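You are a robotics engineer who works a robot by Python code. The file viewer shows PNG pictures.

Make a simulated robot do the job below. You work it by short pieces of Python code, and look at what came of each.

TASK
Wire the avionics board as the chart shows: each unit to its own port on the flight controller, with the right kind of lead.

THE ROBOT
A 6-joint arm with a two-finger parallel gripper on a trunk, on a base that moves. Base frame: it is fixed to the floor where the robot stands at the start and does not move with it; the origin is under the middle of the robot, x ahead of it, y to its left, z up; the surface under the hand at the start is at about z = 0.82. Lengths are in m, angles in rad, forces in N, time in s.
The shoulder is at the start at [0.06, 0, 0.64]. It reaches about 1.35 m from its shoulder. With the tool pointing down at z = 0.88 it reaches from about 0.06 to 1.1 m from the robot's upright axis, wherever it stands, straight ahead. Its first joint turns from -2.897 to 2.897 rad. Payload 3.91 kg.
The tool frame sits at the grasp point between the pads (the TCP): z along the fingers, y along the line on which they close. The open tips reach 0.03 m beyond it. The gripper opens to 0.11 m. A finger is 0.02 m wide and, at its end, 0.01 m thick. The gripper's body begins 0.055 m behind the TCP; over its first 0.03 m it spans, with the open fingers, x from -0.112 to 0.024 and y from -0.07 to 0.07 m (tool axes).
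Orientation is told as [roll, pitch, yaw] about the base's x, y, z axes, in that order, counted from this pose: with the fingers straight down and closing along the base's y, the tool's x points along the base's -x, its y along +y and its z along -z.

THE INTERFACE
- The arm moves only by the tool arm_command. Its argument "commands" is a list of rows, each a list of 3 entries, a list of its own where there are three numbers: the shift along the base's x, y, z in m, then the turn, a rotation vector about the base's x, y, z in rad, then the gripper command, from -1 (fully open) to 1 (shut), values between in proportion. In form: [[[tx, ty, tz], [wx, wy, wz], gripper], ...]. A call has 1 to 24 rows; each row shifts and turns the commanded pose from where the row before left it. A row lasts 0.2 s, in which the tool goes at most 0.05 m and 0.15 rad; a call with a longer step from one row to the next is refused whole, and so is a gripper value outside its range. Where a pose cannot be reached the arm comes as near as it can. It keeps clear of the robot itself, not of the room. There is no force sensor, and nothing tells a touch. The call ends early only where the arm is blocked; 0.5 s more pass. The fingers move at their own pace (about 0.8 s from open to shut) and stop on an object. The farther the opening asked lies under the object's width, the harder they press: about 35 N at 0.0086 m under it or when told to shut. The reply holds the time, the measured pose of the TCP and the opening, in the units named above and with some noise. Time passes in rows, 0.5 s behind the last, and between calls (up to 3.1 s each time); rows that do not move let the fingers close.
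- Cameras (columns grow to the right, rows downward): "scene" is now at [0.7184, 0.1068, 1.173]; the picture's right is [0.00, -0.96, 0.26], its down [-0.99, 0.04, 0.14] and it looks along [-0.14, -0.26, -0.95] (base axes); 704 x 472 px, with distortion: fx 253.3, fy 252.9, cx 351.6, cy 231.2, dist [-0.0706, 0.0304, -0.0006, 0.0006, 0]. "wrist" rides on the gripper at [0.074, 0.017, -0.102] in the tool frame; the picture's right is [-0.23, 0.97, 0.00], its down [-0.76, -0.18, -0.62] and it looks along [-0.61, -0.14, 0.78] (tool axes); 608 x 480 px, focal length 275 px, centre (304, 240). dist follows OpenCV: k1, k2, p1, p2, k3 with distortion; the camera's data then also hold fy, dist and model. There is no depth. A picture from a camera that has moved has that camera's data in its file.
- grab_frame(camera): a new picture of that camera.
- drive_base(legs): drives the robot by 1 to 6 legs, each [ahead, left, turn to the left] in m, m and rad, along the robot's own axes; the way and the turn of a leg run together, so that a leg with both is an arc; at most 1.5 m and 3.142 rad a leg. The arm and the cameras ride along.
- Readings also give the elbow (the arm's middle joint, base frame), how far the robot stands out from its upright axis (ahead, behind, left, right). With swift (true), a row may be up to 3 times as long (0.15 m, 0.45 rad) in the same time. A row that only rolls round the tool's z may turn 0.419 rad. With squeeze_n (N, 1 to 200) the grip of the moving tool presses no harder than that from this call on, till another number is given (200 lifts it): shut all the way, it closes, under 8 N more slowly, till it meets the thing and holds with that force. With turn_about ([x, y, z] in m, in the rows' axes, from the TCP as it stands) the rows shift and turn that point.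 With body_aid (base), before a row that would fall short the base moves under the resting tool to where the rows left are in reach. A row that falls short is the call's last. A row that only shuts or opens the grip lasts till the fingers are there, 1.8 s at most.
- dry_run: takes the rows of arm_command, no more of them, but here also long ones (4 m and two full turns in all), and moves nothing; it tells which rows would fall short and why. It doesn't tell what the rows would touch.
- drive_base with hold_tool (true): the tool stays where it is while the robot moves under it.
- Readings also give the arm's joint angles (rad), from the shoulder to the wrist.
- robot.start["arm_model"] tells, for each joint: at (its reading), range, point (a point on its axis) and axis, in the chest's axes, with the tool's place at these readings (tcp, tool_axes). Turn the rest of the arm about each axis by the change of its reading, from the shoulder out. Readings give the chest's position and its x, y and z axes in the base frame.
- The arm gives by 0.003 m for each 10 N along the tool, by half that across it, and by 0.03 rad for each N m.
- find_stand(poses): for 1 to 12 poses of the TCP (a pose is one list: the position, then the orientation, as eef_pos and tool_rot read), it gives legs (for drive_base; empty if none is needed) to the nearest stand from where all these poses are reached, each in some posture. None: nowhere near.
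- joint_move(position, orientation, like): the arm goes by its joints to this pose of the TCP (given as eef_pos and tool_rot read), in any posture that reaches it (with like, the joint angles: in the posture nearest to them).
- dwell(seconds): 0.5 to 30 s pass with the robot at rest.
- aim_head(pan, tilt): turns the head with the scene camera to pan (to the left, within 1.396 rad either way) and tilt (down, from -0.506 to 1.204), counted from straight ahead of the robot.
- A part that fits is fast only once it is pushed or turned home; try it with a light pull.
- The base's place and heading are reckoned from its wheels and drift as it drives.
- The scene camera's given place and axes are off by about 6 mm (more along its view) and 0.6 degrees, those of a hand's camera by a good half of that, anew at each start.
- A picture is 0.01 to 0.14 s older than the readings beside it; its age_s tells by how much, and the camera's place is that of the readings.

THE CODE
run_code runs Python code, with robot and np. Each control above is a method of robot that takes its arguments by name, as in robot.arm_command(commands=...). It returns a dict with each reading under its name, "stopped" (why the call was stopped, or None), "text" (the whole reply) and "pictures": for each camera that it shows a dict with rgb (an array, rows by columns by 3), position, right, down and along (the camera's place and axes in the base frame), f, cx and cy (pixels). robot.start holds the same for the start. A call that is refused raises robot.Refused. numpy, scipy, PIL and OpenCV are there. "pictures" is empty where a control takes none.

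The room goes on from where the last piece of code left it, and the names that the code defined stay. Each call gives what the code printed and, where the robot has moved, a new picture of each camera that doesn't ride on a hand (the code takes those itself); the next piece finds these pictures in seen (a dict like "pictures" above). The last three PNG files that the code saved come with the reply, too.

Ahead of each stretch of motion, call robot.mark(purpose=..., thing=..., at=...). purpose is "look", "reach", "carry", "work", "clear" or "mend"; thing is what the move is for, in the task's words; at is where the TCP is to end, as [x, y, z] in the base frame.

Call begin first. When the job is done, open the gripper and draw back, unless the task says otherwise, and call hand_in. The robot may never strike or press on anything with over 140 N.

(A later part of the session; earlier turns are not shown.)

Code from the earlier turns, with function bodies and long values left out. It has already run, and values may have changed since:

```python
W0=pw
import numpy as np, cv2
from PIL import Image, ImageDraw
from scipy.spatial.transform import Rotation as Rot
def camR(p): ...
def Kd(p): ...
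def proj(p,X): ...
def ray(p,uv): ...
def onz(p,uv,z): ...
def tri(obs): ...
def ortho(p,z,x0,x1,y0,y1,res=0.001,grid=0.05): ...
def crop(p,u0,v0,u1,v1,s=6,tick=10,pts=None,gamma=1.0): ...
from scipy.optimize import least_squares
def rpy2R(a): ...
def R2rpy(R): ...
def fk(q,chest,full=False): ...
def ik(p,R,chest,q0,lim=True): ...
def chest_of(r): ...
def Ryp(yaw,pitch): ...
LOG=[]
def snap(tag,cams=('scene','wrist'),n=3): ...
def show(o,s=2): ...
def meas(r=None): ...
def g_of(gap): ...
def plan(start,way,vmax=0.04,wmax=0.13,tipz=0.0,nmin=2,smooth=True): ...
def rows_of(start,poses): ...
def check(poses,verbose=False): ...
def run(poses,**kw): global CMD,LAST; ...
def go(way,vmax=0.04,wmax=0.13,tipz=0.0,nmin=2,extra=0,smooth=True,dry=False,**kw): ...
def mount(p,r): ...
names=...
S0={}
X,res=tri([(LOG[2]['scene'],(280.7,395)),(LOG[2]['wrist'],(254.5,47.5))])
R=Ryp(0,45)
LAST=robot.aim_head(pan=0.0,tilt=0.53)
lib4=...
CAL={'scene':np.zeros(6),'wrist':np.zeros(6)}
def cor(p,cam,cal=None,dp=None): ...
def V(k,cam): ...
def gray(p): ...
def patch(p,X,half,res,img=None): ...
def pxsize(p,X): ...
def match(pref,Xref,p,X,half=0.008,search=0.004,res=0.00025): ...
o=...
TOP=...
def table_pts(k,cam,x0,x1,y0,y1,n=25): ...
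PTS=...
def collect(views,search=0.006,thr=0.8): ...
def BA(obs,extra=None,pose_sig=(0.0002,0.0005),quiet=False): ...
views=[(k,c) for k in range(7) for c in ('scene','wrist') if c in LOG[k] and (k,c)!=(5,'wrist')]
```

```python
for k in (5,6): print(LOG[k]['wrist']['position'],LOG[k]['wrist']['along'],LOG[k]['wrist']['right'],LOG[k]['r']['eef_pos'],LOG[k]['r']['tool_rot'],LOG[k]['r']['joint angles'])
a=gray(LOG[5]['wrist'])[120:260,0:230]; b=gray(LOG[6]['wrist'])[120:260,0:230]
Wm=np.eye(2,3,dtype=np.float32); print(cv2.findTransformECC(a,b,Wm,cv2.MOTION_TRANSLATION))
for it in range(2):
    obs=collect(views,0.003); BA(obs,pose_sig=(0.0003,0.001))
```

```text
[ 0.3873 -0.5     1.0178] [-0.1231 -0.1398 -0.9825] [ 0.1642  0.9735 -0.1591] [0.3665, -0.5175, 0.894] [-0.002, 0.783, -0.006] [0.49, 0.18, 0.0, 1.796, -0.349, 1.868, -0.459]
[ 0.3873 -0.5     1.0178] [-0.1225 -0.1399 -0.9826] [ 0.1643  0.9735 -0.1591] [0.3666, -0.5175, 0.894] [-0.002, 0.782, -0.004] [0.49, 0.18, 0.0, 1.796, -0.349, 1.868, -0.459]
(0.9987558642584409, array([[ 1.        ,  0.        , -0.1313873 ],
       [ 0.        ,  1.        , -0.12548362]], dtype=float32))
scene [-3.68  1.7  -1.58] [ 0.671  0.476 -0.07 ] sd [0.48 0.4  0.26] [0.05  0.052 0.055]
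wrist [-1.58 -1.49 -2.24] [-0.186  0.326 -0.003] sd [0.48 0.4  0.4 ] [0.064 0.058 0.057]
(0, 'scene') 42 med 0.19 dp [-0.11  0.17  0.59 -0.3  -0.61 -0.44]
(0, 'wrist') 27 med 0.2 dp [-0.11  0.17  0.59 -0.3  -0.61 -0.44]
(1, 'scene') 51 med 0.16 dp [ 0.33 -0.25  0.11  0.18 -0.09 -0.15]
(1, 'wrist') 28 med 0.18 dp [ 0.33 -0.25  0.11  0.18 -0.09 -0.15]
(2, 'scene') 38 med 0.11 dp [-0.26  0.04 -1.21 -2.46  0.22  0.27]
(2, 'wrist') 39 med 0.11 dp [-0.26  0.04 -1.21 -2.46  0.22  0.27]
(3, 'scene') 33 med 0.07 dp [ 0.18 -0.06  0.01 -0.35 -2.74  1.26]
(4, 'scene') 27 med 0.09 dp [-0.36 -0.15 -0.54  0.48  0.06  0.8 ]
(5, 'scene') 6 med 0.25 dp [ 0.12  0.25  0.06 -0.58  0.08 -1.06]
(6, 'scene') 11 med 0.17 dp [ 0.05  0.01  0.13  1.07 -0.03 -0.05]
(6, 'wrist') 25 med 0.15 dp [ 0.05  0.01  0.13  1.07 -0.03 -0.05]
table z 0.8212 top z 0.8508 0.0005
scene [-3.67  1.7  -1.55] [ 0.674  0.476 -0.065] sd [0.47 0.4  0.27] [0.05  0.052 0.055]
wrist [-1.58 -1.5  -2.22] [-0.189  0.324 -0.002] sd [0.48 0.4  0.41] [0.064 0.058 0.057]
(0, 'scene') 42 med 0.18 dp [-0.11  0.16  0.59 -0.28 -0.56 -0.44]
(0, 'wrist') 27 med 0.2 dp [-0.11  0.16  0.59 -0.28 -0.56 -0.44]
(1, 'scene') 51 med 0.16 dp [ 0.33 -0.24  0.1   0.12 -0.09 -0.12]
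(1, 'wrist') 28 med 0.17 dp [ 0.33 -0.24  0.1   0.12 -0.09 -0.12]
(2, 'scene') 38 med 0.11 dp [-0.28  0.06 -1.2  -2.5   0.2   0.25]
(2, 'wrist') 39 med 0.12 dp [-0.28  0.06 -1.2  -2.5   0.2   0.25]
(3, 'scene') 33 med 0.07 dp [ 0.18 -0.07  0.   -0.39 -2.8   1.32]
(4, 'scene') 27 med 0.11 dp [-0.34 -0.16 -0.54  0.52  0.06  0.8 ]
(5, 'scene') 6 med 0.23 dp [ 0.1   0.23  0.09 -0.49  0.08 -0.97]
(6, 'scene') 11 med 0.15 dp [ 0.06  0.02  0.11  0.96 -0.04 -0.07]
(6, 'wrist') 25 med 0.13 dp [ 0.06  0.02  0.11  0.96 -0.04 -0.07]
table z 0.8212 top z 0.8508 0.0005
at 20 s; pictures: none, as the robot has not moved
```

```python
lib5=r'''
def cor(p,cam,cal=None):
    c=(cal or CAL)[cam]; Rc=camR(p).T
    U,_,Vt=np.linalg.svd(Rc); Rc=U@Vt
    gray(p); q=dict(p); q['position']=np.asarray(p['position'])+Rc@c[:3]; Rn=Rc@Rot.from_rotvec(c[3:6]).as_matrix()
    q['right'],q['down'],q['along']=Rn.T
    q['fy']=p.get('fy',p['f'])*(1+c[6]); q['f']=p['f']*(1+c[6]); q['cx']=p['cx']+c[7]*250; q['cy']=p['cy']+c[8]*250
    d=np.array(p.get('dist',np.zeros(5)),float).copy(); d[0]+=c[9]; q['dist']=d
    return q
def BA(obs,extra=None,pose_sig=(0.0002,0.0005),quiet=False,isig=(0.01,0.01,0.01,0.01)):
    from scipy.sparse import lil_matrix
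    cnt={}
    for j,*_ in obs: cnt[j]=cnt.get(j,0)+1
    obs=[o for o in obs if cnt[o[0]]>=2]; J=sorted({o[0] for o in obs}); ji={j:i for i,j in enumerate(J)}
    views=sorted({o[1] for o in obs}); ks=sorted({v[0] for v in views}); ki={k:i for i,k in enumerate(ks)}
    byv={v:(np.array([ji[o[0]] for o in obs if o[1]==v]),np.array([o[2] for o in obs if o[1]==v])) for v in views}
    tab=np.array([PTS[j]['kind']=='table' for j in J]); top=np.array([PTS[j]['kind']=='top' for j in J])
    x0=np.r_[CAL['scene'],CAL['wrist'],np.zeros(6*len(ks)),np.concatenate([PTS[j]['X'] for j in J])]
    n0=20+6*len(ks); tc={k:np.array(LOG[k]['r']['eef_pos']) for k in ks}
    def f(x,det=False):
        cal={'scene':x[:10],'wrist':x[10:20]}; dp=x[20:n0].reshape(-1,6); X=x[n0:].reshape(-1,3); out=[];D={}
        for v in views:
            p=cor(LOG[v[0]][v[1]],v[1],cal); ix,uv=byv[v]; d=dp[ki[v[0]]]
            Xv=X[ix]-d[:3]-np.cross(d[3:],X[ix]-tc[v[0]])
            e=np.nan_to_num(proj(p,Xv)-uv,nan=50); D[v]=e
            e=e/0.2; n=np.linalg.norm(e,axis=1,keepdims=True)+1e-9
            out.append((e*np.sqrt(2*(np.sqrt(1+n*n)-1))/n).ravel())
        if det: return D
        out+=[x[:3]/0.006,x[3:6]/0.01,x[6:10]/isig,x[10:13]/0.004,x[13:16]/0.007,x[16:20]/isig,(dp[:,:3]/pose_sig[0]).ravel(),(dp[:,3:]/pose_sig[1]).ravel()]
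        if tab.any(): out.append((X[tab,2]-np.mean(X[tab,2]))/0.001)
        if extra: out.append(extra(cal))
        return np.concatenate(out)
    s=least_squares(f,x0,x_scale='jac',max_nfev=20,diff_step=None)
    x=s.x; CAL['scene']=x[:10].copy(); CAL['wrist']=x[10:20].copy()
    for j in J: PTS[j]['X']=x[n0:].reshape(-1,3)[ji[j]].copy(); PTS[j]['n']=cnt[j]
    sd=np.sqrt(np.diag(np.linalg.pinv(s.jac.T@s.jac))); print('cost',round(s.cost,1),len(obs))
    for c,a in (('scene',0),('wrist',10)): print(c,(CAL[c][:3]*1e3).round(2),np.degrees(CAL[c][3:6]).round(3),(CAL[c][6:]*[100,250,250,1]).round(3),'sd',(sd[a:a+3]*1e3).round(2),np.degrees(sd[a+3:a+6]).round(3),(sd[a+6:a+10]*[100,250,250,1]).round(3))
    if not quiet:
        for v,e in f(x,True).items(): print(v,len(e),'med',np.median(np.linalg.norm(e,axis=1)).round(2),'dp',(x[20:n0].reshape(-1,6)[ki[v[0]]]*1e3).round(2))
    X=x[n0:].reshape(-1,3); print('table z',np.median(X[tab,2]).round(4),'top z',np.median(X[top,2]).round(4),X[top,2].std().round(4))
'''
open('lib5.py','w').write(lib5); exec(lib5)
for c in CAL: CAL[c]=np.r_[CAL[c][:6],np.zeros(4)]
BA(obs,pose_sig=(0.0003,0.001),isig=(1e-5,)*4)
BA(obs,pose_sig=(0.0003,0.001))
```

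```text
cost 163.6 327
scene [-4.1   1.82 -1.25] [ 0.65   0.532 -0.078] [ 0. -0. -0.  0.] sd [0.36 0.33 0.21] [0.047 0.042 0.04 ] [0.001 0.002 0.002 0.   ]
wrist [-1.2  -1.86 -1.86] [-0.185  0.274 -0.055] [ 0. -0. -0. -0.] sd [0.38 0.31 0.3 ] [0.055 0.042 0.044] [0.001 0.002 0.002 0.   ]
(0, 'scene') 42 med 0.19 dp [-0.14  0.21  0.46 -0.29 -0.46 -0.43]
(0, 'wrist') 27 med 0.22 dp [-0.14  0.21  0.46 -0.29 -0.46 -0.43]
(1, 'scene') 51 med 0.14 dp [ 0.27 -0.24  0.22  0.34 -0.07 -0.12]
(1, 'wrist') 28 med 0.18 dp [ 0.27 -0.24  0.22  0.34 -0.07 -0.12]
(2, 'scene') 38 med 0.1 dp [-0.21  0.1  -0.77 -1.54  0.41  0.16]
(2, 'wrist') 39 med 0.11 dp [-0.21  0.1  -0.77 -1.54  0.41  0.16]
(3, 'scene') 33 med 0.07 dp [ 0.15 -0.1   0.06 -0.36 -1.78  1.24]
(4, 'scene') 27 med 0.09 dp [-0.26 -0.17 -0.43  0.58 -0.03  0.06]
(5, 'scene') 6 med 0.19 dp [ 0.03  0.12  0.19 -0.54  0.18 -0.78]
(6, 'scene') 11 med 0.14 dp [ 0.16  0.09  0.28  0.42 -0.09  0.19]
(6, 'wrist') 25 med 0.1 dp [ 0.16  0.09  0.28  0.42 -0.09  0.19]
table z 0.8214 top z 0.8508 0.0004
cost 125.6 327
scene [-5.55  2.8  -1.92] [ 0.578  0.476 -0.032] [ 2.340e-01 -1.545e+00  5.720e-01  1.000e-03] sd [0.43 0.39 0.28] [0.068 0.045 0.041] [0.098 0.215 0.291 0.001]
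wrist [-0.05 -2.22 -4.06] [-0.15   0.102 -0.117] [ 0.661 -0.09  -0.157  0.001] sd [0.47 0.36 0.61] [0.072 0.055 0.045] [0.188 0.273 0.342 0.001]
(0, 'scene') 42 med 0.1 dp [-0.07  0.26  0.36 -0.38 -0.12 -0.69]
(0, 'wrist') 27 med 0.1 dp [-0.07  0.26  0.36 -0.38 -0.12 -0.69]
(1, 'scene') 51 med 0.13 dp [ 0.38 -0.43  0.2  -0.51 -0.33 -0.03]
(1, 'wrist') 28 med 0.16 dp [ 0.38 -0.43  0.2  -0.51 -0.33 -0.03]
(2, 'scene') 38 med 0.09 dp [-0.12  0.1  -0.33 -0.51  0.31  0.45]
(2, 'wrist') 39 med 0.07 dp [-0.12  0.1  -0.33 -0.51  0.31  0.45]
(3, 'scene') 33 med 0.05 dp [ 0.18 -0.04 -0.03  0.68 -1.28  0.84]
(4, 'scene') 27 med 0.11 dp [-0.21  0.21 -0.42 -0.01 -0.19  1.19]
(5, 'scene') 6 med 0.16 dp [-0.06  0.1   0.06 -0.41  0.2  -0.74]
(6, 'scene') 11 med 0.17 dp [-0.1  -0.21  0.16  0.84  0.05 -0.15]
(6, 'wrist') 25 med 0.11 dp [-0.1  -0.21  0.16  0.84  0.05 -0.15]
table z 0.8224 top z 0.8513 0.0004
at 20 s; pictures: none, as the robot has not moved
```

```python
ms=[mount(o['wrist'],o['r']) for o in LOG if 'wrist' in o]+[mount(W0,robot.start)]
MT=np.mean([m[0] for m in ms],0); MR=Rot.from_matrix([m[1] for m in ms]).mean().as_matrix(); print(MT,MR.round(4))
def toolpose(o):
    p=o['wrist']; Rc=camR(p).T; U,_,Vt=np.linalg.svd(Rc); R=U@Vt@MR.T
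    return np.asarray(p['position'])-R@MT,R
def intool(o,cam):
    t,R=toolpose(o); q=cor(o[cam],cam)
    q['position']=R.T@(q['position']-t)
    for k in ('right','down','along'): q[k]=R.T@q[k]
    return q
crop(LOG[6]['wrist'],215,165,385,275,9,gamma=0.8).save('a.png')
crop(LOG[6]['scene'],255,140,485,360,6,gamma=0.55).save('b.png')
crop(LOG[0]['wrist'],380,150,480,260,9,gamma=0.6).save('c.png')
```

```text
[ 0.07355066  0.01733024 -0.1023769 ] [[-2.262e-01 -7.622e-01 -6.066e-01]
 [ 9.741e-01 -1.771e-01 -1.407e-01]
 [-2.000e-04 -6.227e-01  7.825e-01]]
at 20 s; pictures: a.png, b.png, c.png
```

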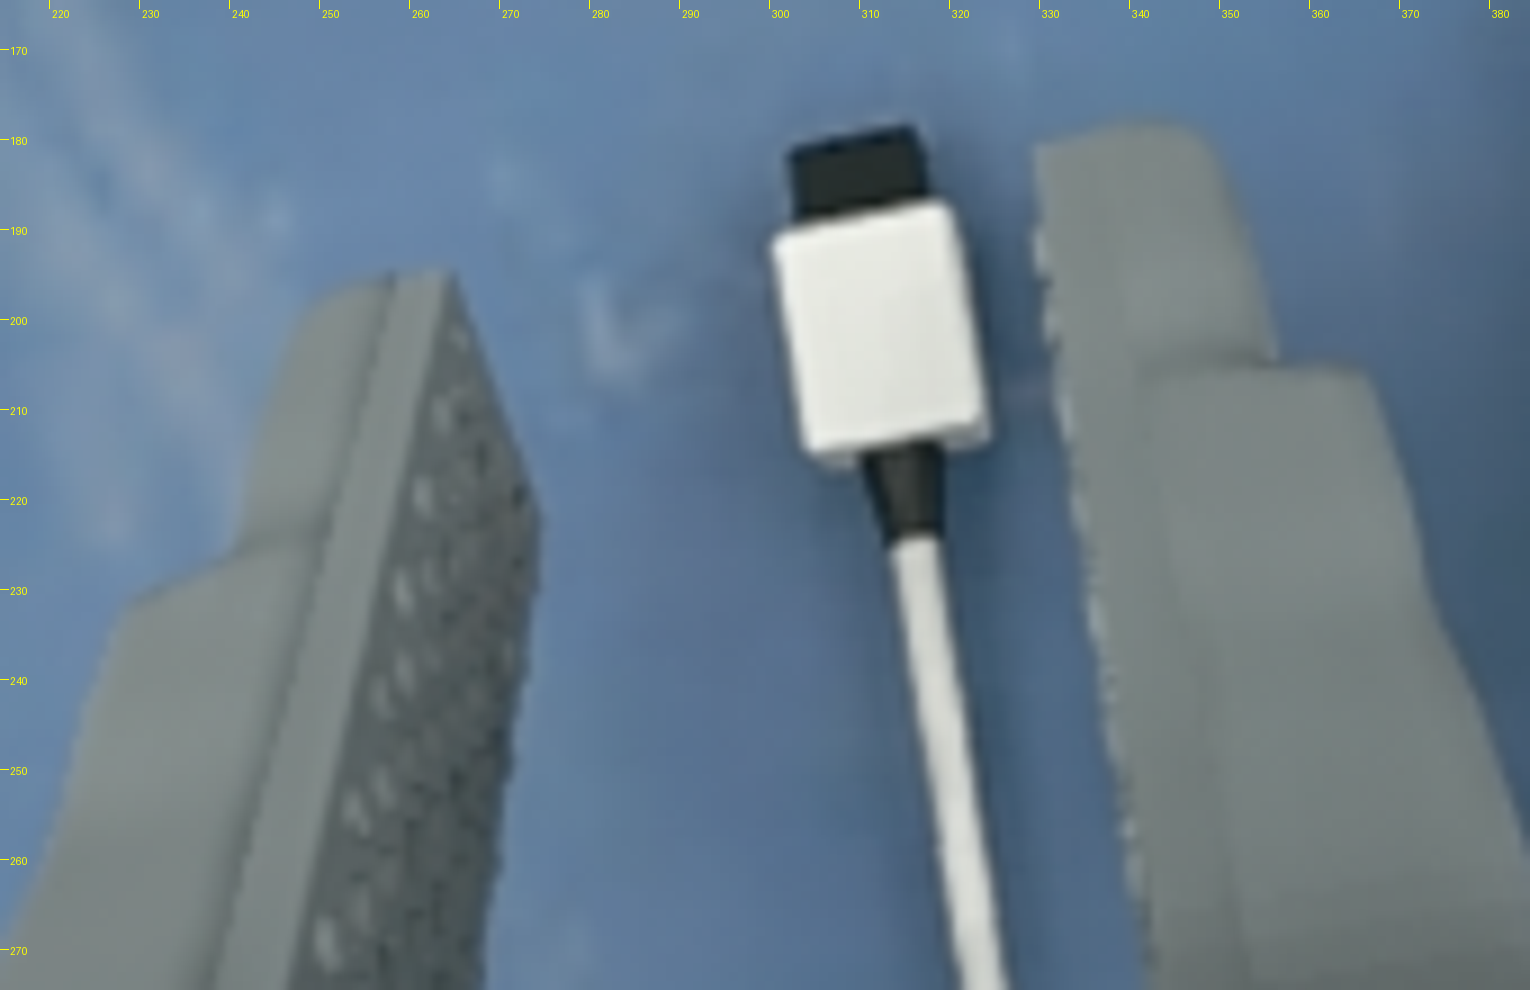

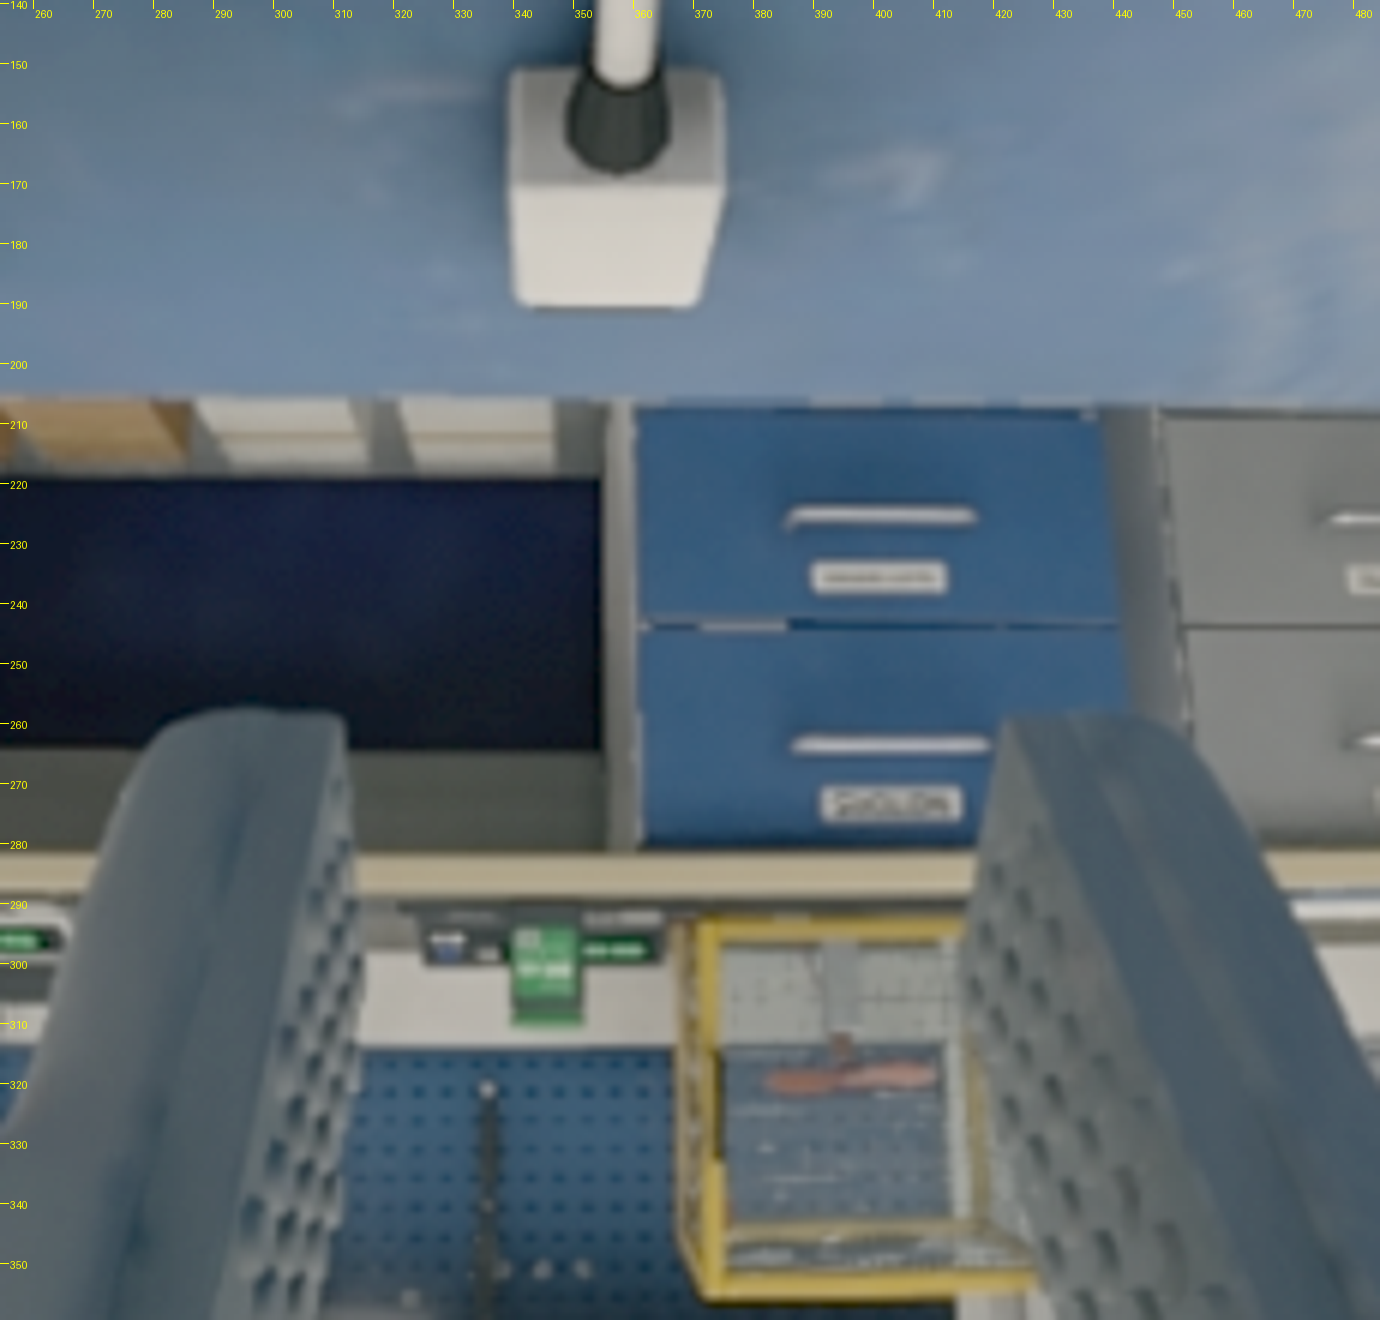

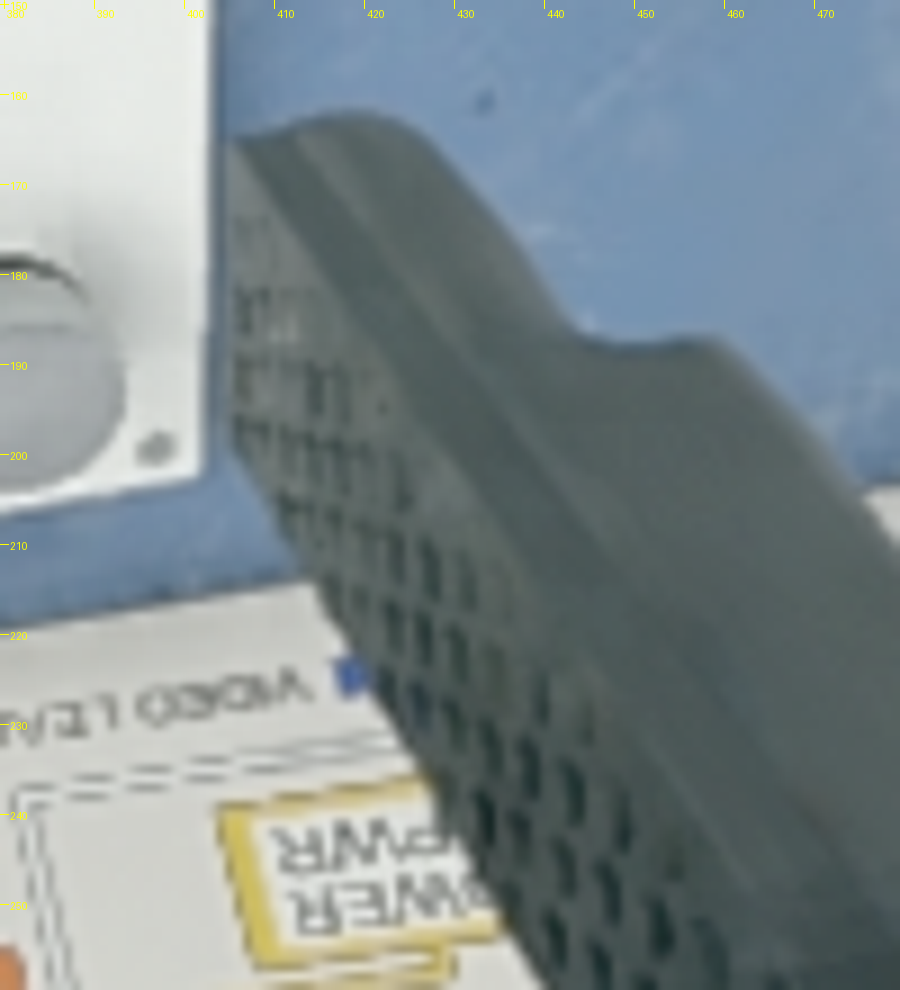

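```python
o=LOG[6]; w=intool(o,'wrist'); s=intool(o,'scene'); print(w['position'],s['position'])
for a,b in [((264.5,194.5),(414.5,302)),((274.7,222),(422,259)),((329.3,180.7),(315,303))]:
    X,res=tri([(w,a),(s,b)]); print('pad',(X*1e3).round(1),res)
def ony(p,uv,y):
    v=ray(p,[uv])[0]; return p['position']+v*(y-p['position'][1])/v[1]
print('w',(ony(w,(264.5,194.5),-.0167)*1e3).round(1),(ony(w,(274.7,222),-.0167)*1e3).round(1),(ony(w,(405.3,165),.0549)*1e3).round(1),(ony(w,(405.3,199),.0549)*1e3).round(1))
print('s',(ony(s,(422,259),-.0167)*1e3).round(1),(ony(s,(312,259),.0167)*1e3).round(1))
w=V(6,'wrist'); s=V(6,'scene'); C=[]
for a,b in [((300.3,190.7),(371,190.3)),((319.7,186.7),(340.3,190.3)),((304,215),(375.3,170.3)),((323.5,211),(339.3,170.3))]:
    X,res=tri([(w,a),(s,b)]); C.append(X); print('plug',(X*1e3).round(1),res)
C=np.array(C)
def onx(p,uv,x):
    v=ray(p,[uv])[0]; return p['position']+v*(x-p['position'][0])/v[0]
print('rear bottom',onx(s,(357,150.8),C[2:,0].mean()), 'nose',onz(w,[(302,181),(316.2,178.3)],C[:,2].mean()-0.0035),'relief end',onz(w,[(316,224.3)],C[:,2].mean()-0.005))
print(toolpose(o),meas())
```

```text
[ 0.07771593  0.01824342 -0.10416876] [-0.05634232  0.00490928 -0.03708167]
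pad [ 10.1 -19.   27.9] [array([ 0.2 , -0.08]), array([0.33, 0.05])]
pad [ -8.6 -18.9  28.1] [array([ 0.19, -0.08]), array([0.38, 0.05])]
pad [10.3 16.5 27.8] [array([ 0.15, -0.01]), array([0.22, 0.01])]
w [ 14.4 -16.7  19.5] [ -3.4 -16.7  20. ] [10.6 54.9 27.2] [-9.4 54.9 27.2]
s [-12.8 -16.7  22.5] [-6.9 16.7 30.6]
plug [ 327.2 -522.7  831.6] [array([ 0.04, -0.01]), array([0.06, 0.  ])]
plug [ 327.3 -508.7  831.7] [array([-0.08,  0.01]), array([-0.12, -0.01])]
plug [ 345.  -522.9  831.3] [array([ 0.12, -0.03]), array([0.22, 0.02])]
plug [ 344.9 -508.9  831.2] [array([ 0.06, -0.01]), array([0.11, 0.01])]
rear bottom [ 0.3449323  -0.5158338   0.82257115] nose [[ 0.31922633 -0.52074119  0.82795234]
 [ 0.31947241 -0.51022035  0.82795234]] relief end [[ 0.35233268 -0.51616535  0.82645234]]
(array([ 0.36715753, -0.51720882,  0.89334437]), array([[-7.08850956e-01,  3.90252869e-03, -7.05347498e-01],
       [ 2.52298119e-03,  9.99992326e-01,  2.99721926e-03],
       [ 7.05353781e-01,  3.45003268e-04, -7.08855362e-01]])) (array([ 0.3666, -0.5175,  0.894 ]), array([[-7.09499882e-01,  2.59059387e-03, -7.04700792e-01],
       [ 2.83801467e-03,  9.99995638e-01,  8.18803534e-04],
       [ 7.04699839e-01, -1.41901017e-03, -7.09504139e-01]]))
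at 20 s; pictures: none, as the robot has not moved
```

```python
def sheet(ims,cols=3):
    w=max(i.width for i in ims); h=max(i.height for i in ims); M=Image.new('RGB',(w*cols,h*((len(ims)+cols-1)//cols)))
    for i,im in enumerate(ims): M.paste(im,((i%cols)*w,(i//cols)*h))
    return M
ims=[]
for k in (0,1,2):
    w=intool(LOG[k],'wrist'); g=LOG[k]['r']['finger_gap']
    for sg in (-1,1):
        uv=proj(w,[[0.0102,sg*(g/2+0.001)-0.0012,0.028],[-0.0086,sg*(g/2+0.001)-0.0012,0.028]]); c=uv.mean(0); print(k,sg,uv.round(1).tolist())
        ims.append(crop(LOG[k]['wrist'],c[0]-25,c[1]-25,c[0]+25,c[1]+25,12,pts=uv,gamma=0.7))
sheet(ims).save('a.png')
ims=[]
for k,kk in ((4,2),(5,5),(6,6)):
    oo=dict(LOG[k]); oo['wrist']=LOG[kk]['wrist']; s=intool(oo,'scene'); g=LOG[k]['r']['finger_gap']
    for sg in (-1,1):
        uv=proj(s,[[0.0102,sg*(g/2+0.001)-0.0012,0.028],[-0.0086,sg*(g/2+0.001)-0.0012,0.028]]); c=uv.mean(0); print(k,sg,uv.round(1).tolist())
        ims.append(crop(LOG[k]['scene'],c[0]-37,c[1]-37,c[0]+38,c[1]+38,8,pts=uv,gamma=0.6))
sheet(ims).save('b.png')
```

```text
0 -1 [[199.6, 207.6], [213.8, 233.7]]
0 1 [[404.4, 165.2], [404.5, 197.2]]
1 -1 [[216.4, 204.2], [229.5, 230.7]]
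1 1 [[384.1, 169.4], [385.7, 200.8]]
2 -1 [[250.6, 197.1], [261.5, 224.5]]
2 1 [[344.9, 177.6], [349.4, 207.7]]
4 -1 [[519.9, 310.9], [541.0, 267.9]]
4 1 [[371.4, 294.7], [374.2, 252.5]]
5 -1 [[493.2, 312.2], [511.1, 269.2]]
5 1 [[390.4, 301.0], [395.5, 258.5]]
6 -1 [[414.6, 301.9], [422.6, 259.4]]
6 1 [[315.3, 302.4], [311.2, 259.6]]
at 20 s; pictures: a.png, b.png
```

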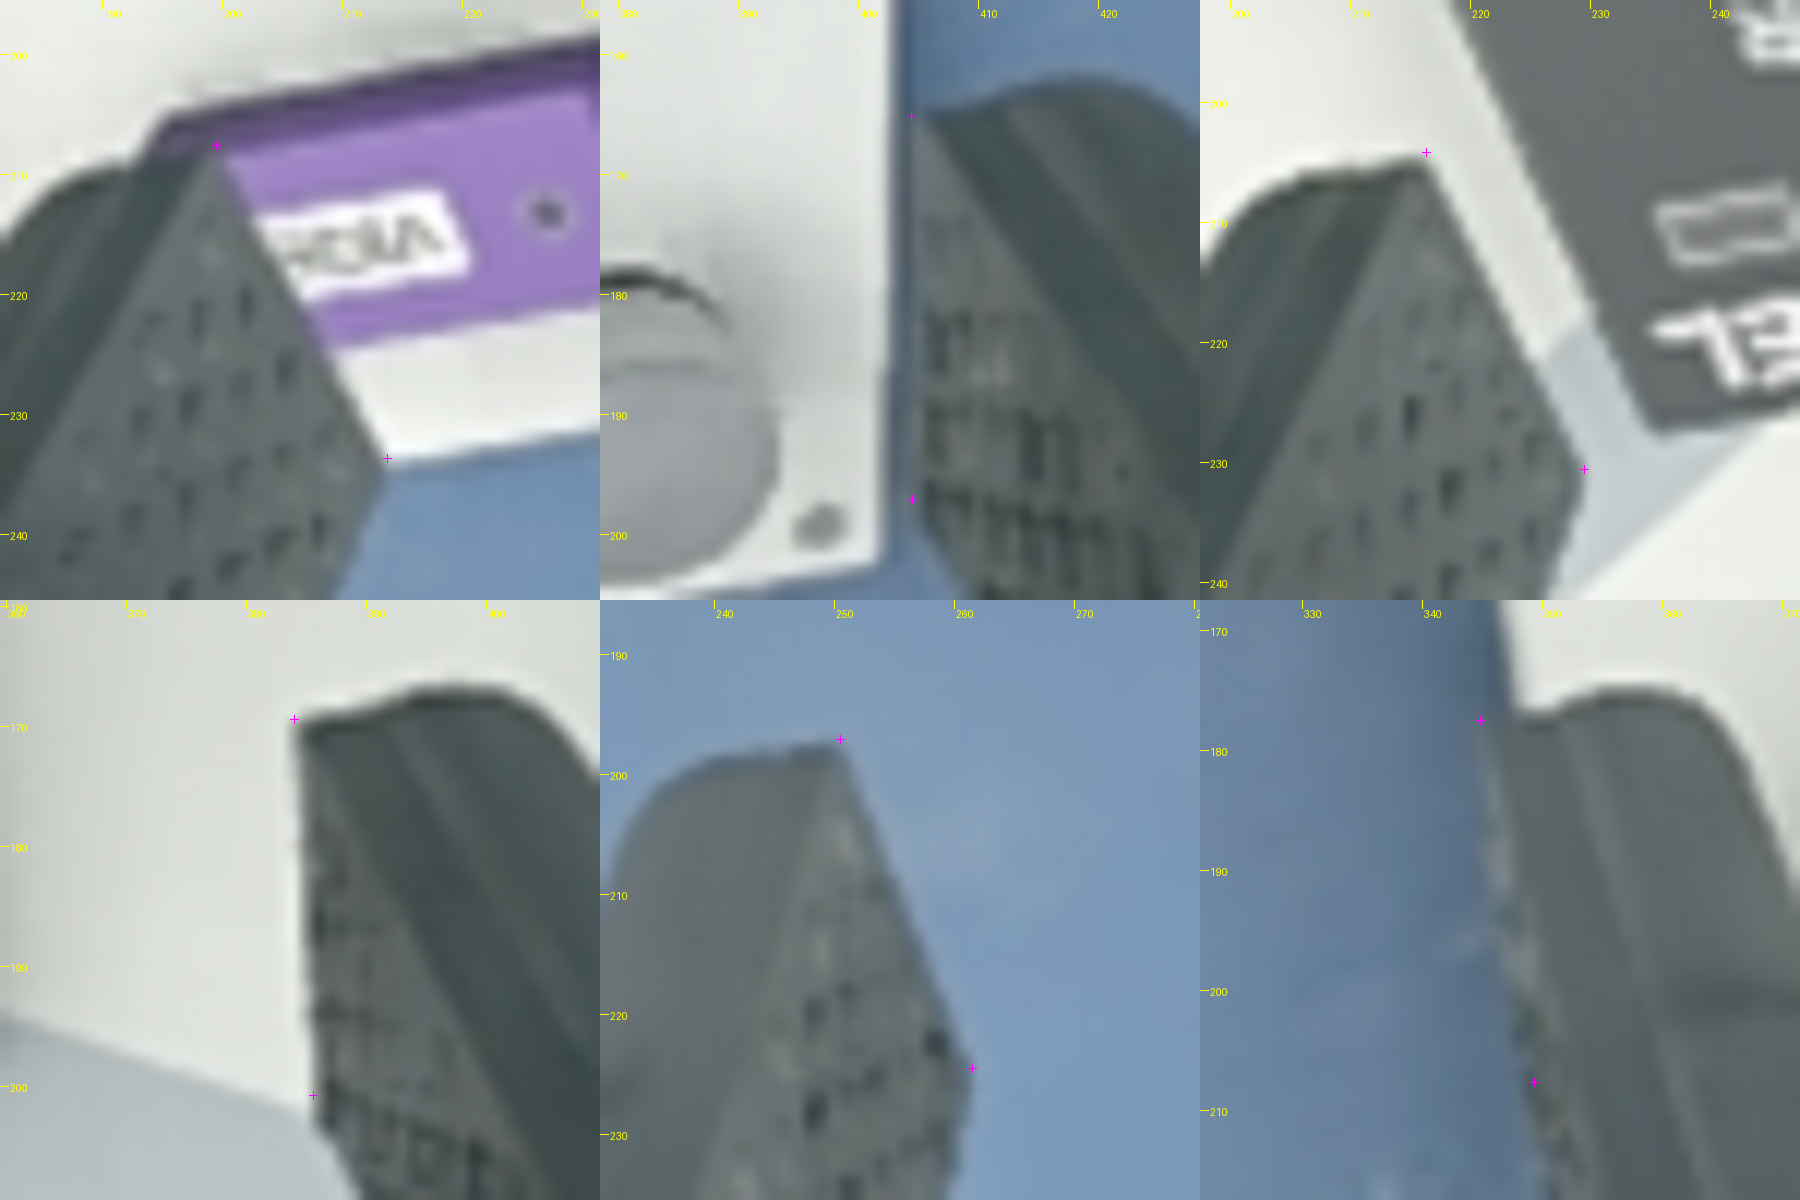

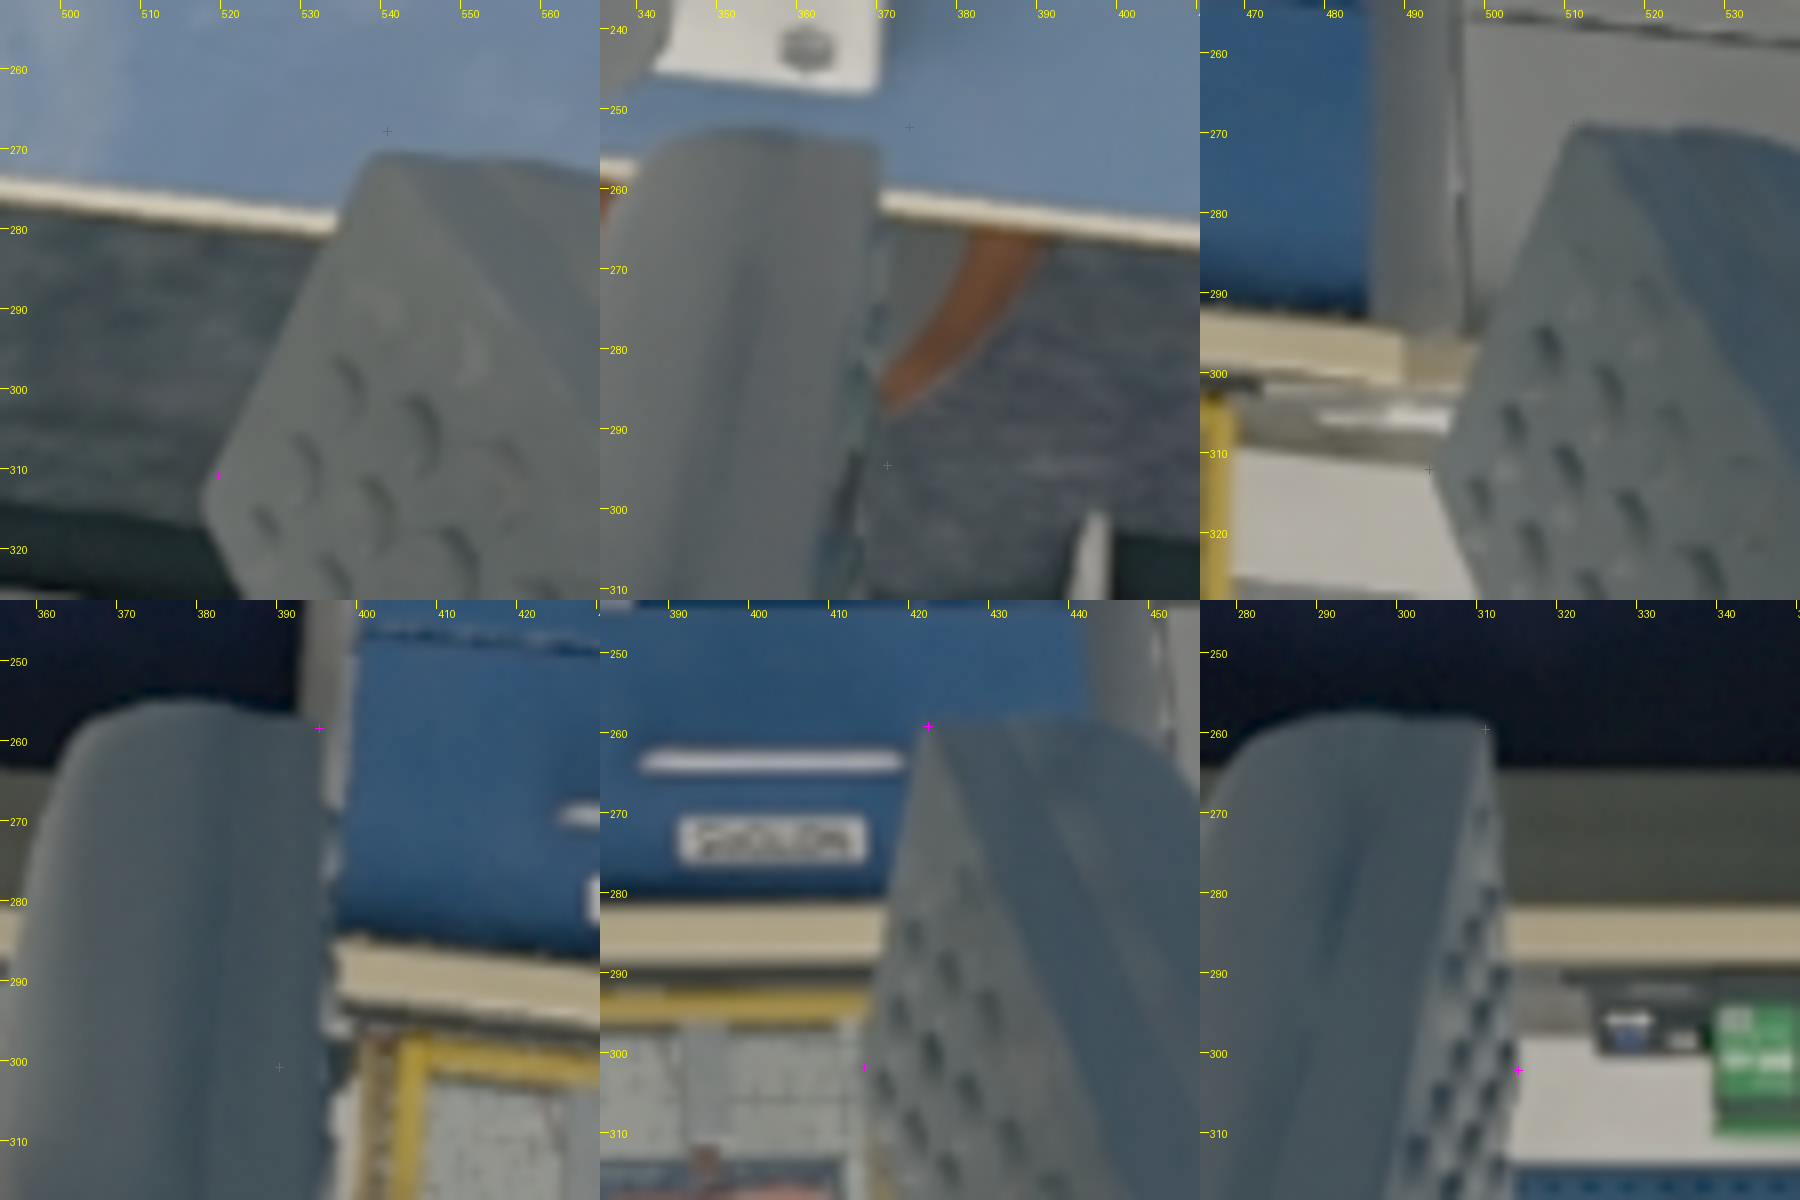

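```python
FOBS=[(0,'wrist',-1,1,(199.7,207.9)),(0,'wrist',-1,-1,(213.8,234.6)),(0,'wrist',1,1,(405.2,165)),(0,'wrist',1,-1,(405.2,199)),
(1,'wrist',-1,1,(216.2,204.6)),(1,'wrist',-1,-1,(229.3,231.3)),(1,'wrist',1,1,(384.2,169.4)),(1,'wrist',1,-1,(385.7,202.5)),
(2,'wrist',-1,1,(250.4,197.3)),(2,'wrist',-1,-1,(261.6,224.8)),(6,'wrist',-1,1,(264.5,194.5)),(6,'wrist',-1,-1,(274.7,222)),(6,'wrist',1,1,(329.3,180.7)),
(6,'scene',-1,-1,(422,258.8)),(6,'scene',-1,1,(414.5,302)),(6,'scene',1,-1,(311.8,258.8)),(6,'scene',1,1,(315,303)),(5,'scene',-1,-1,(511,269.2)),(5,'scene',-1,1,(493.3,312.4)),(5,'scene',1,-1,(395.5,257.8))]
NOMT={}
for k,c,*_ in FOBS:
    t,R=toolpose(LOG[k]); q=dict(LOG[k][c]); q['position']=R.T@(np.asarray(q['position'])-t)
    for a in ('right','down','along'): q[a]=R.T@q[a]
    NOMT[k,c]=q
FP={}
def fing(cal):
    cams={v:cor(p,v[1],cal) for v,p in NOMT.items()}
    def res(th):
        return np.concatenate([proj(cams[k,c],[th[3]+sx*th[0],th[4]+sy*(LOG[k]['r']['finger_gap']/2+th[1]),th[2]])[0]-uv for k,c,sy,sx,uv in FOBS]+[th[3:]/0.0004*0.4])/0.4
    th=np.array([0.0095,0.001,0.028,0,0]); r0=res(th); Jm=np.stack([(res(th+np.eye(5)[i]*1e-5)-r0)/1e-5 for i in range(5)],1)
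    d=np.linalg.lstsq(Jm,-r0,rcond=None)[0]; FP['th']=th+d
    return r0+Jm@d
BA(obs,extra=fing,pose_sig=(0.0003,0.001),quiet=True); print(fing(CAL).round(1),(FP['th']*1e3).round(2))
ZT=np.median([P['X'][2] for P in PTS if P['kind']=='top' and P.get('n',0)>3]); print(ZT)
rows=[]
for v in [(1,'scene'),(3,'scene'),(1,'wrist'),(0,'scene')]:
    p=V(*v); row=[]
    for n in names:
        X=np.r_[S0[n][:2],ZT]; im=patch(p,X,0.011,0.00025,p['rgb']); row.append(im if im is not None else np.zeros((89,89,3),np.uint8))
    rows.append(np.hstack(row))
Image.fromarray(np.vstack(rows)).save('a.png')
```

```text
cost 147.3 327
scene [-6.13  2.67 -2.06] [ 0.606  0.47  -0.05 ] [ 2.330e-01 -1.668e+00  4.910e-01  1.000e-03] sd [0.29 0.29 0.25] [0.063 0.043 0.034] [0.095 0.204 0.274 0.001]
wrist [ 0.57 -2.21 -3.53] [-0.153  0.108 -0.153] [ 0.544 -0.025 -0.14   0.001] sd [0.33 0.31 0.47] [0.07  0.052 0.037] [0.162 0.262 0.336 0.001]
table z 0.8224 top z 0.8514 0.0004
[-0.7 -0.2  0.2 -0.6 -1.1  1.1 -1.  -2.4  0.1 -0.6  0.9  0.2  0.2  0.7
  0.5 -2.2  0.4 -0.1  0.3  1.2  0.8 -0.4  0.8  1.8  0.5  0.7  1.5  0.3
 -0.2  1.  -1.6  0.8  0.6 -0.4  0.7 -1.6 -0.8  0.2  0.3  0.2  1.1 -1.5] [ 9.57  0.93 27.73  0.43 -0.62]
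0.85133512756657
at 20 s; pictures: a.png
```

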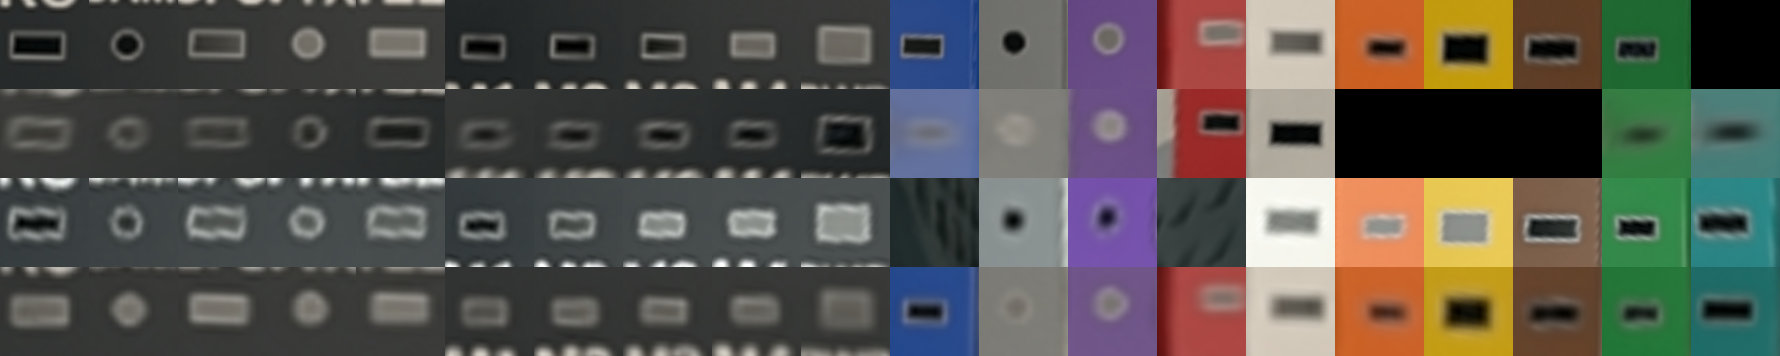

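```python
def symc(p,X,hx,hy,search=0.004,res=0.0002):
    I=patch(p,X,max(hx,hy)+search,res,p['rgb'].astype(np.float32))
    if I is None: return None
    c=I.shape[0]//2; a,b,n=int(hx/res),int(hy/res),int(search/res); best=np.full((2*n+1,2*n+1),np.inf)
    for i in range(-n,n+1):
        for j in range(-n,n+1):
            T=I[c+i-a:c+i+a+1,c+j-b:c+j+b+1]; T=T-T.mean((0,1)); best[i+n,j+n]=((T-T[::-1,::-1])**2).sum()/((T*T).sum()+1e3)
    i,j=np.unravel_index(best.argmin(),best.shape)
    if min(i,j)<1 or max(i,j)>2*n-1: return None
    C=best; di=.5*(C[i-1,j]-C[i+1,j])/(C[i-1,j]-2*C[i,j]+C[i+1,j]); dj=.5*(C[i,j-1]-C[i,j+1])/(C[i,j-1]-2*C[i,j]+C[i,j+1])
    return X-np.array([(i+di-n)*res,(j+dj-n)*res,0]),best[i,j]
KIND={n:'data' for n in ('RC','GPS','TEL','uCOMPASS','uMODEM','uRX')}
KIND.update({n:'video' for n in ('CAM','VTX','uCAMERA','uVIDEO')}); KIND.update({n:'power' for n in ('PWR','uPOWER')})
KIND.update({n:'motor' for n in names if n not in KIND})
SH={'data':(0.0045,0.008),'video':(0.005,0.005),'power':(0.006,0.008),'motor':(0.0042,0.0068)}
SK={}
for n in names:
    X=np.r_[S0[n][:2],ZT]; L=[]
    for v in views:
        p=V(*v); px=pxsize(p,X)
        if px>0.0018: continue
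        m=symc(p,X,*SH[KIND[n]])
        if m and m[1]<0.25: L.append((m[0],px,v))
    A=np.array([l[0] for l in L]); med=np.median(A,0); wt=np.array([1/l[1]**2 for l in L])*(np.linalg.norm(A-med,axis=1)<0.001)
    SK[n]=(A*wt[:,None]).sum(0)/wt.sum(); print(n,(SK[n]*1e3).round(1),[((l[0]-SK[n])[:2]*1e3).round(1).tolist() for l in L])
F=np.array([SK[n] for n in names[:10]]); d=(F[0]-F[4])+(F[5]-F[9]); BYAW=-np.degrees(np.arctan2(d[0],d[1])); print('board yaw',BYAW,np.linalg.norm(d)/8)
```

```text
RC [ 512.7 -137.9  851.3] [[0.2, -0.5], [0.5, -0.7], [-0.1, 0.2], [-0.2, 0.3]]
CAM [ 512.2 -166.9  851.3] [[0.4, -0.3], [0.4, -0.5], [-0.2, 0.2], [-0.2, 0.3]]
GPS [ 512.1 -196.2  851.3] [[0.1, 0.0], [0.2, -0.3], [-0.4, 0.3]]
VTX [ 511.3 -225.   851.3] [[0.5, -0.4], [0.5, -0.5], [-0.2, 0.1], [-0.4, 0.4]]
TEL [ 511.  -253.9  851.3] [[0.3, -0.4], [0.2, -0.6], [-0.3, 0.2], [0.6, 0.3], [-0.5, -0.0]]
M1 [ 472.7 -137.2  851.3] [[0.4, -0.3], [0.4, -0.6], [-0.2, 0.1], [-0.3, 0.4]]
M2 [ 472.2 -166.3  851.3] [[0.2, -0.5], [0.4, -0.7], [-0.1, 0.2], [-0.2, 0.3]]
M3 [ 471.8 -195.3  851.3] [[0.6, -0.3], [0.4, -0.6], [-0.2, 0.2], [-0.3, 0.3]]
M4 [ 471.2 -224.3  851.3] [[0.5, -0.4], [0.5, -0.6], [-0.1, 0.1], [-0.3, 0.3], [-0.3, 0.2], [0.6, 1.2]]
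PWR [ 471.  -253.1  851.3] [[0.5, -0.6], [0.4, -0.8], [-0.3, -0.2], [-0.4, 0.2], [0.3, 0.7]]
uBLUE [589.2 -49.  851.3] [[0.3, -0.5], [0.5, -0.6], [-0.2, 0.3]]
uCAMERA [ 617.2 -164.7  851.3] [[0.3, -0.4], [-0.1, 0.1]]
uVIDEO [ 616.4 -230.7  851.3] [[0.1, -0.5], [-0.4, 0.1], [0.9, 0.5], [0.0, -0.3]]
numpy/_core/fromnumeric.py:3860: RuntimeWarning: Mean of empty slice.
  return _methods._mean(a, axis=axis, dtype=dtype,
numpy/_core/_methods.py:144: RuntimeWarning: invalid value encountered in scalar divide
  ret = ret.dtype.type(ret / rcount)
Traceback (most recent call last):
  File "code21", line 25, in <module>
    A=np.array([l[0] for l in L]); med=np.median(A,0); wt=np.array([1/l[1]**2 for l in L])*(np.linalg.norm(A-med,axis=1)<0.001)
                                                                                            ~~~~~~~~~~~~~~^^^^^^^^^^^^^^
numpy.exceptions.AxisError: axis 1 is out of bounds for array of dimension 1
at 20 s; pictures: none, as the robot has not moved
```

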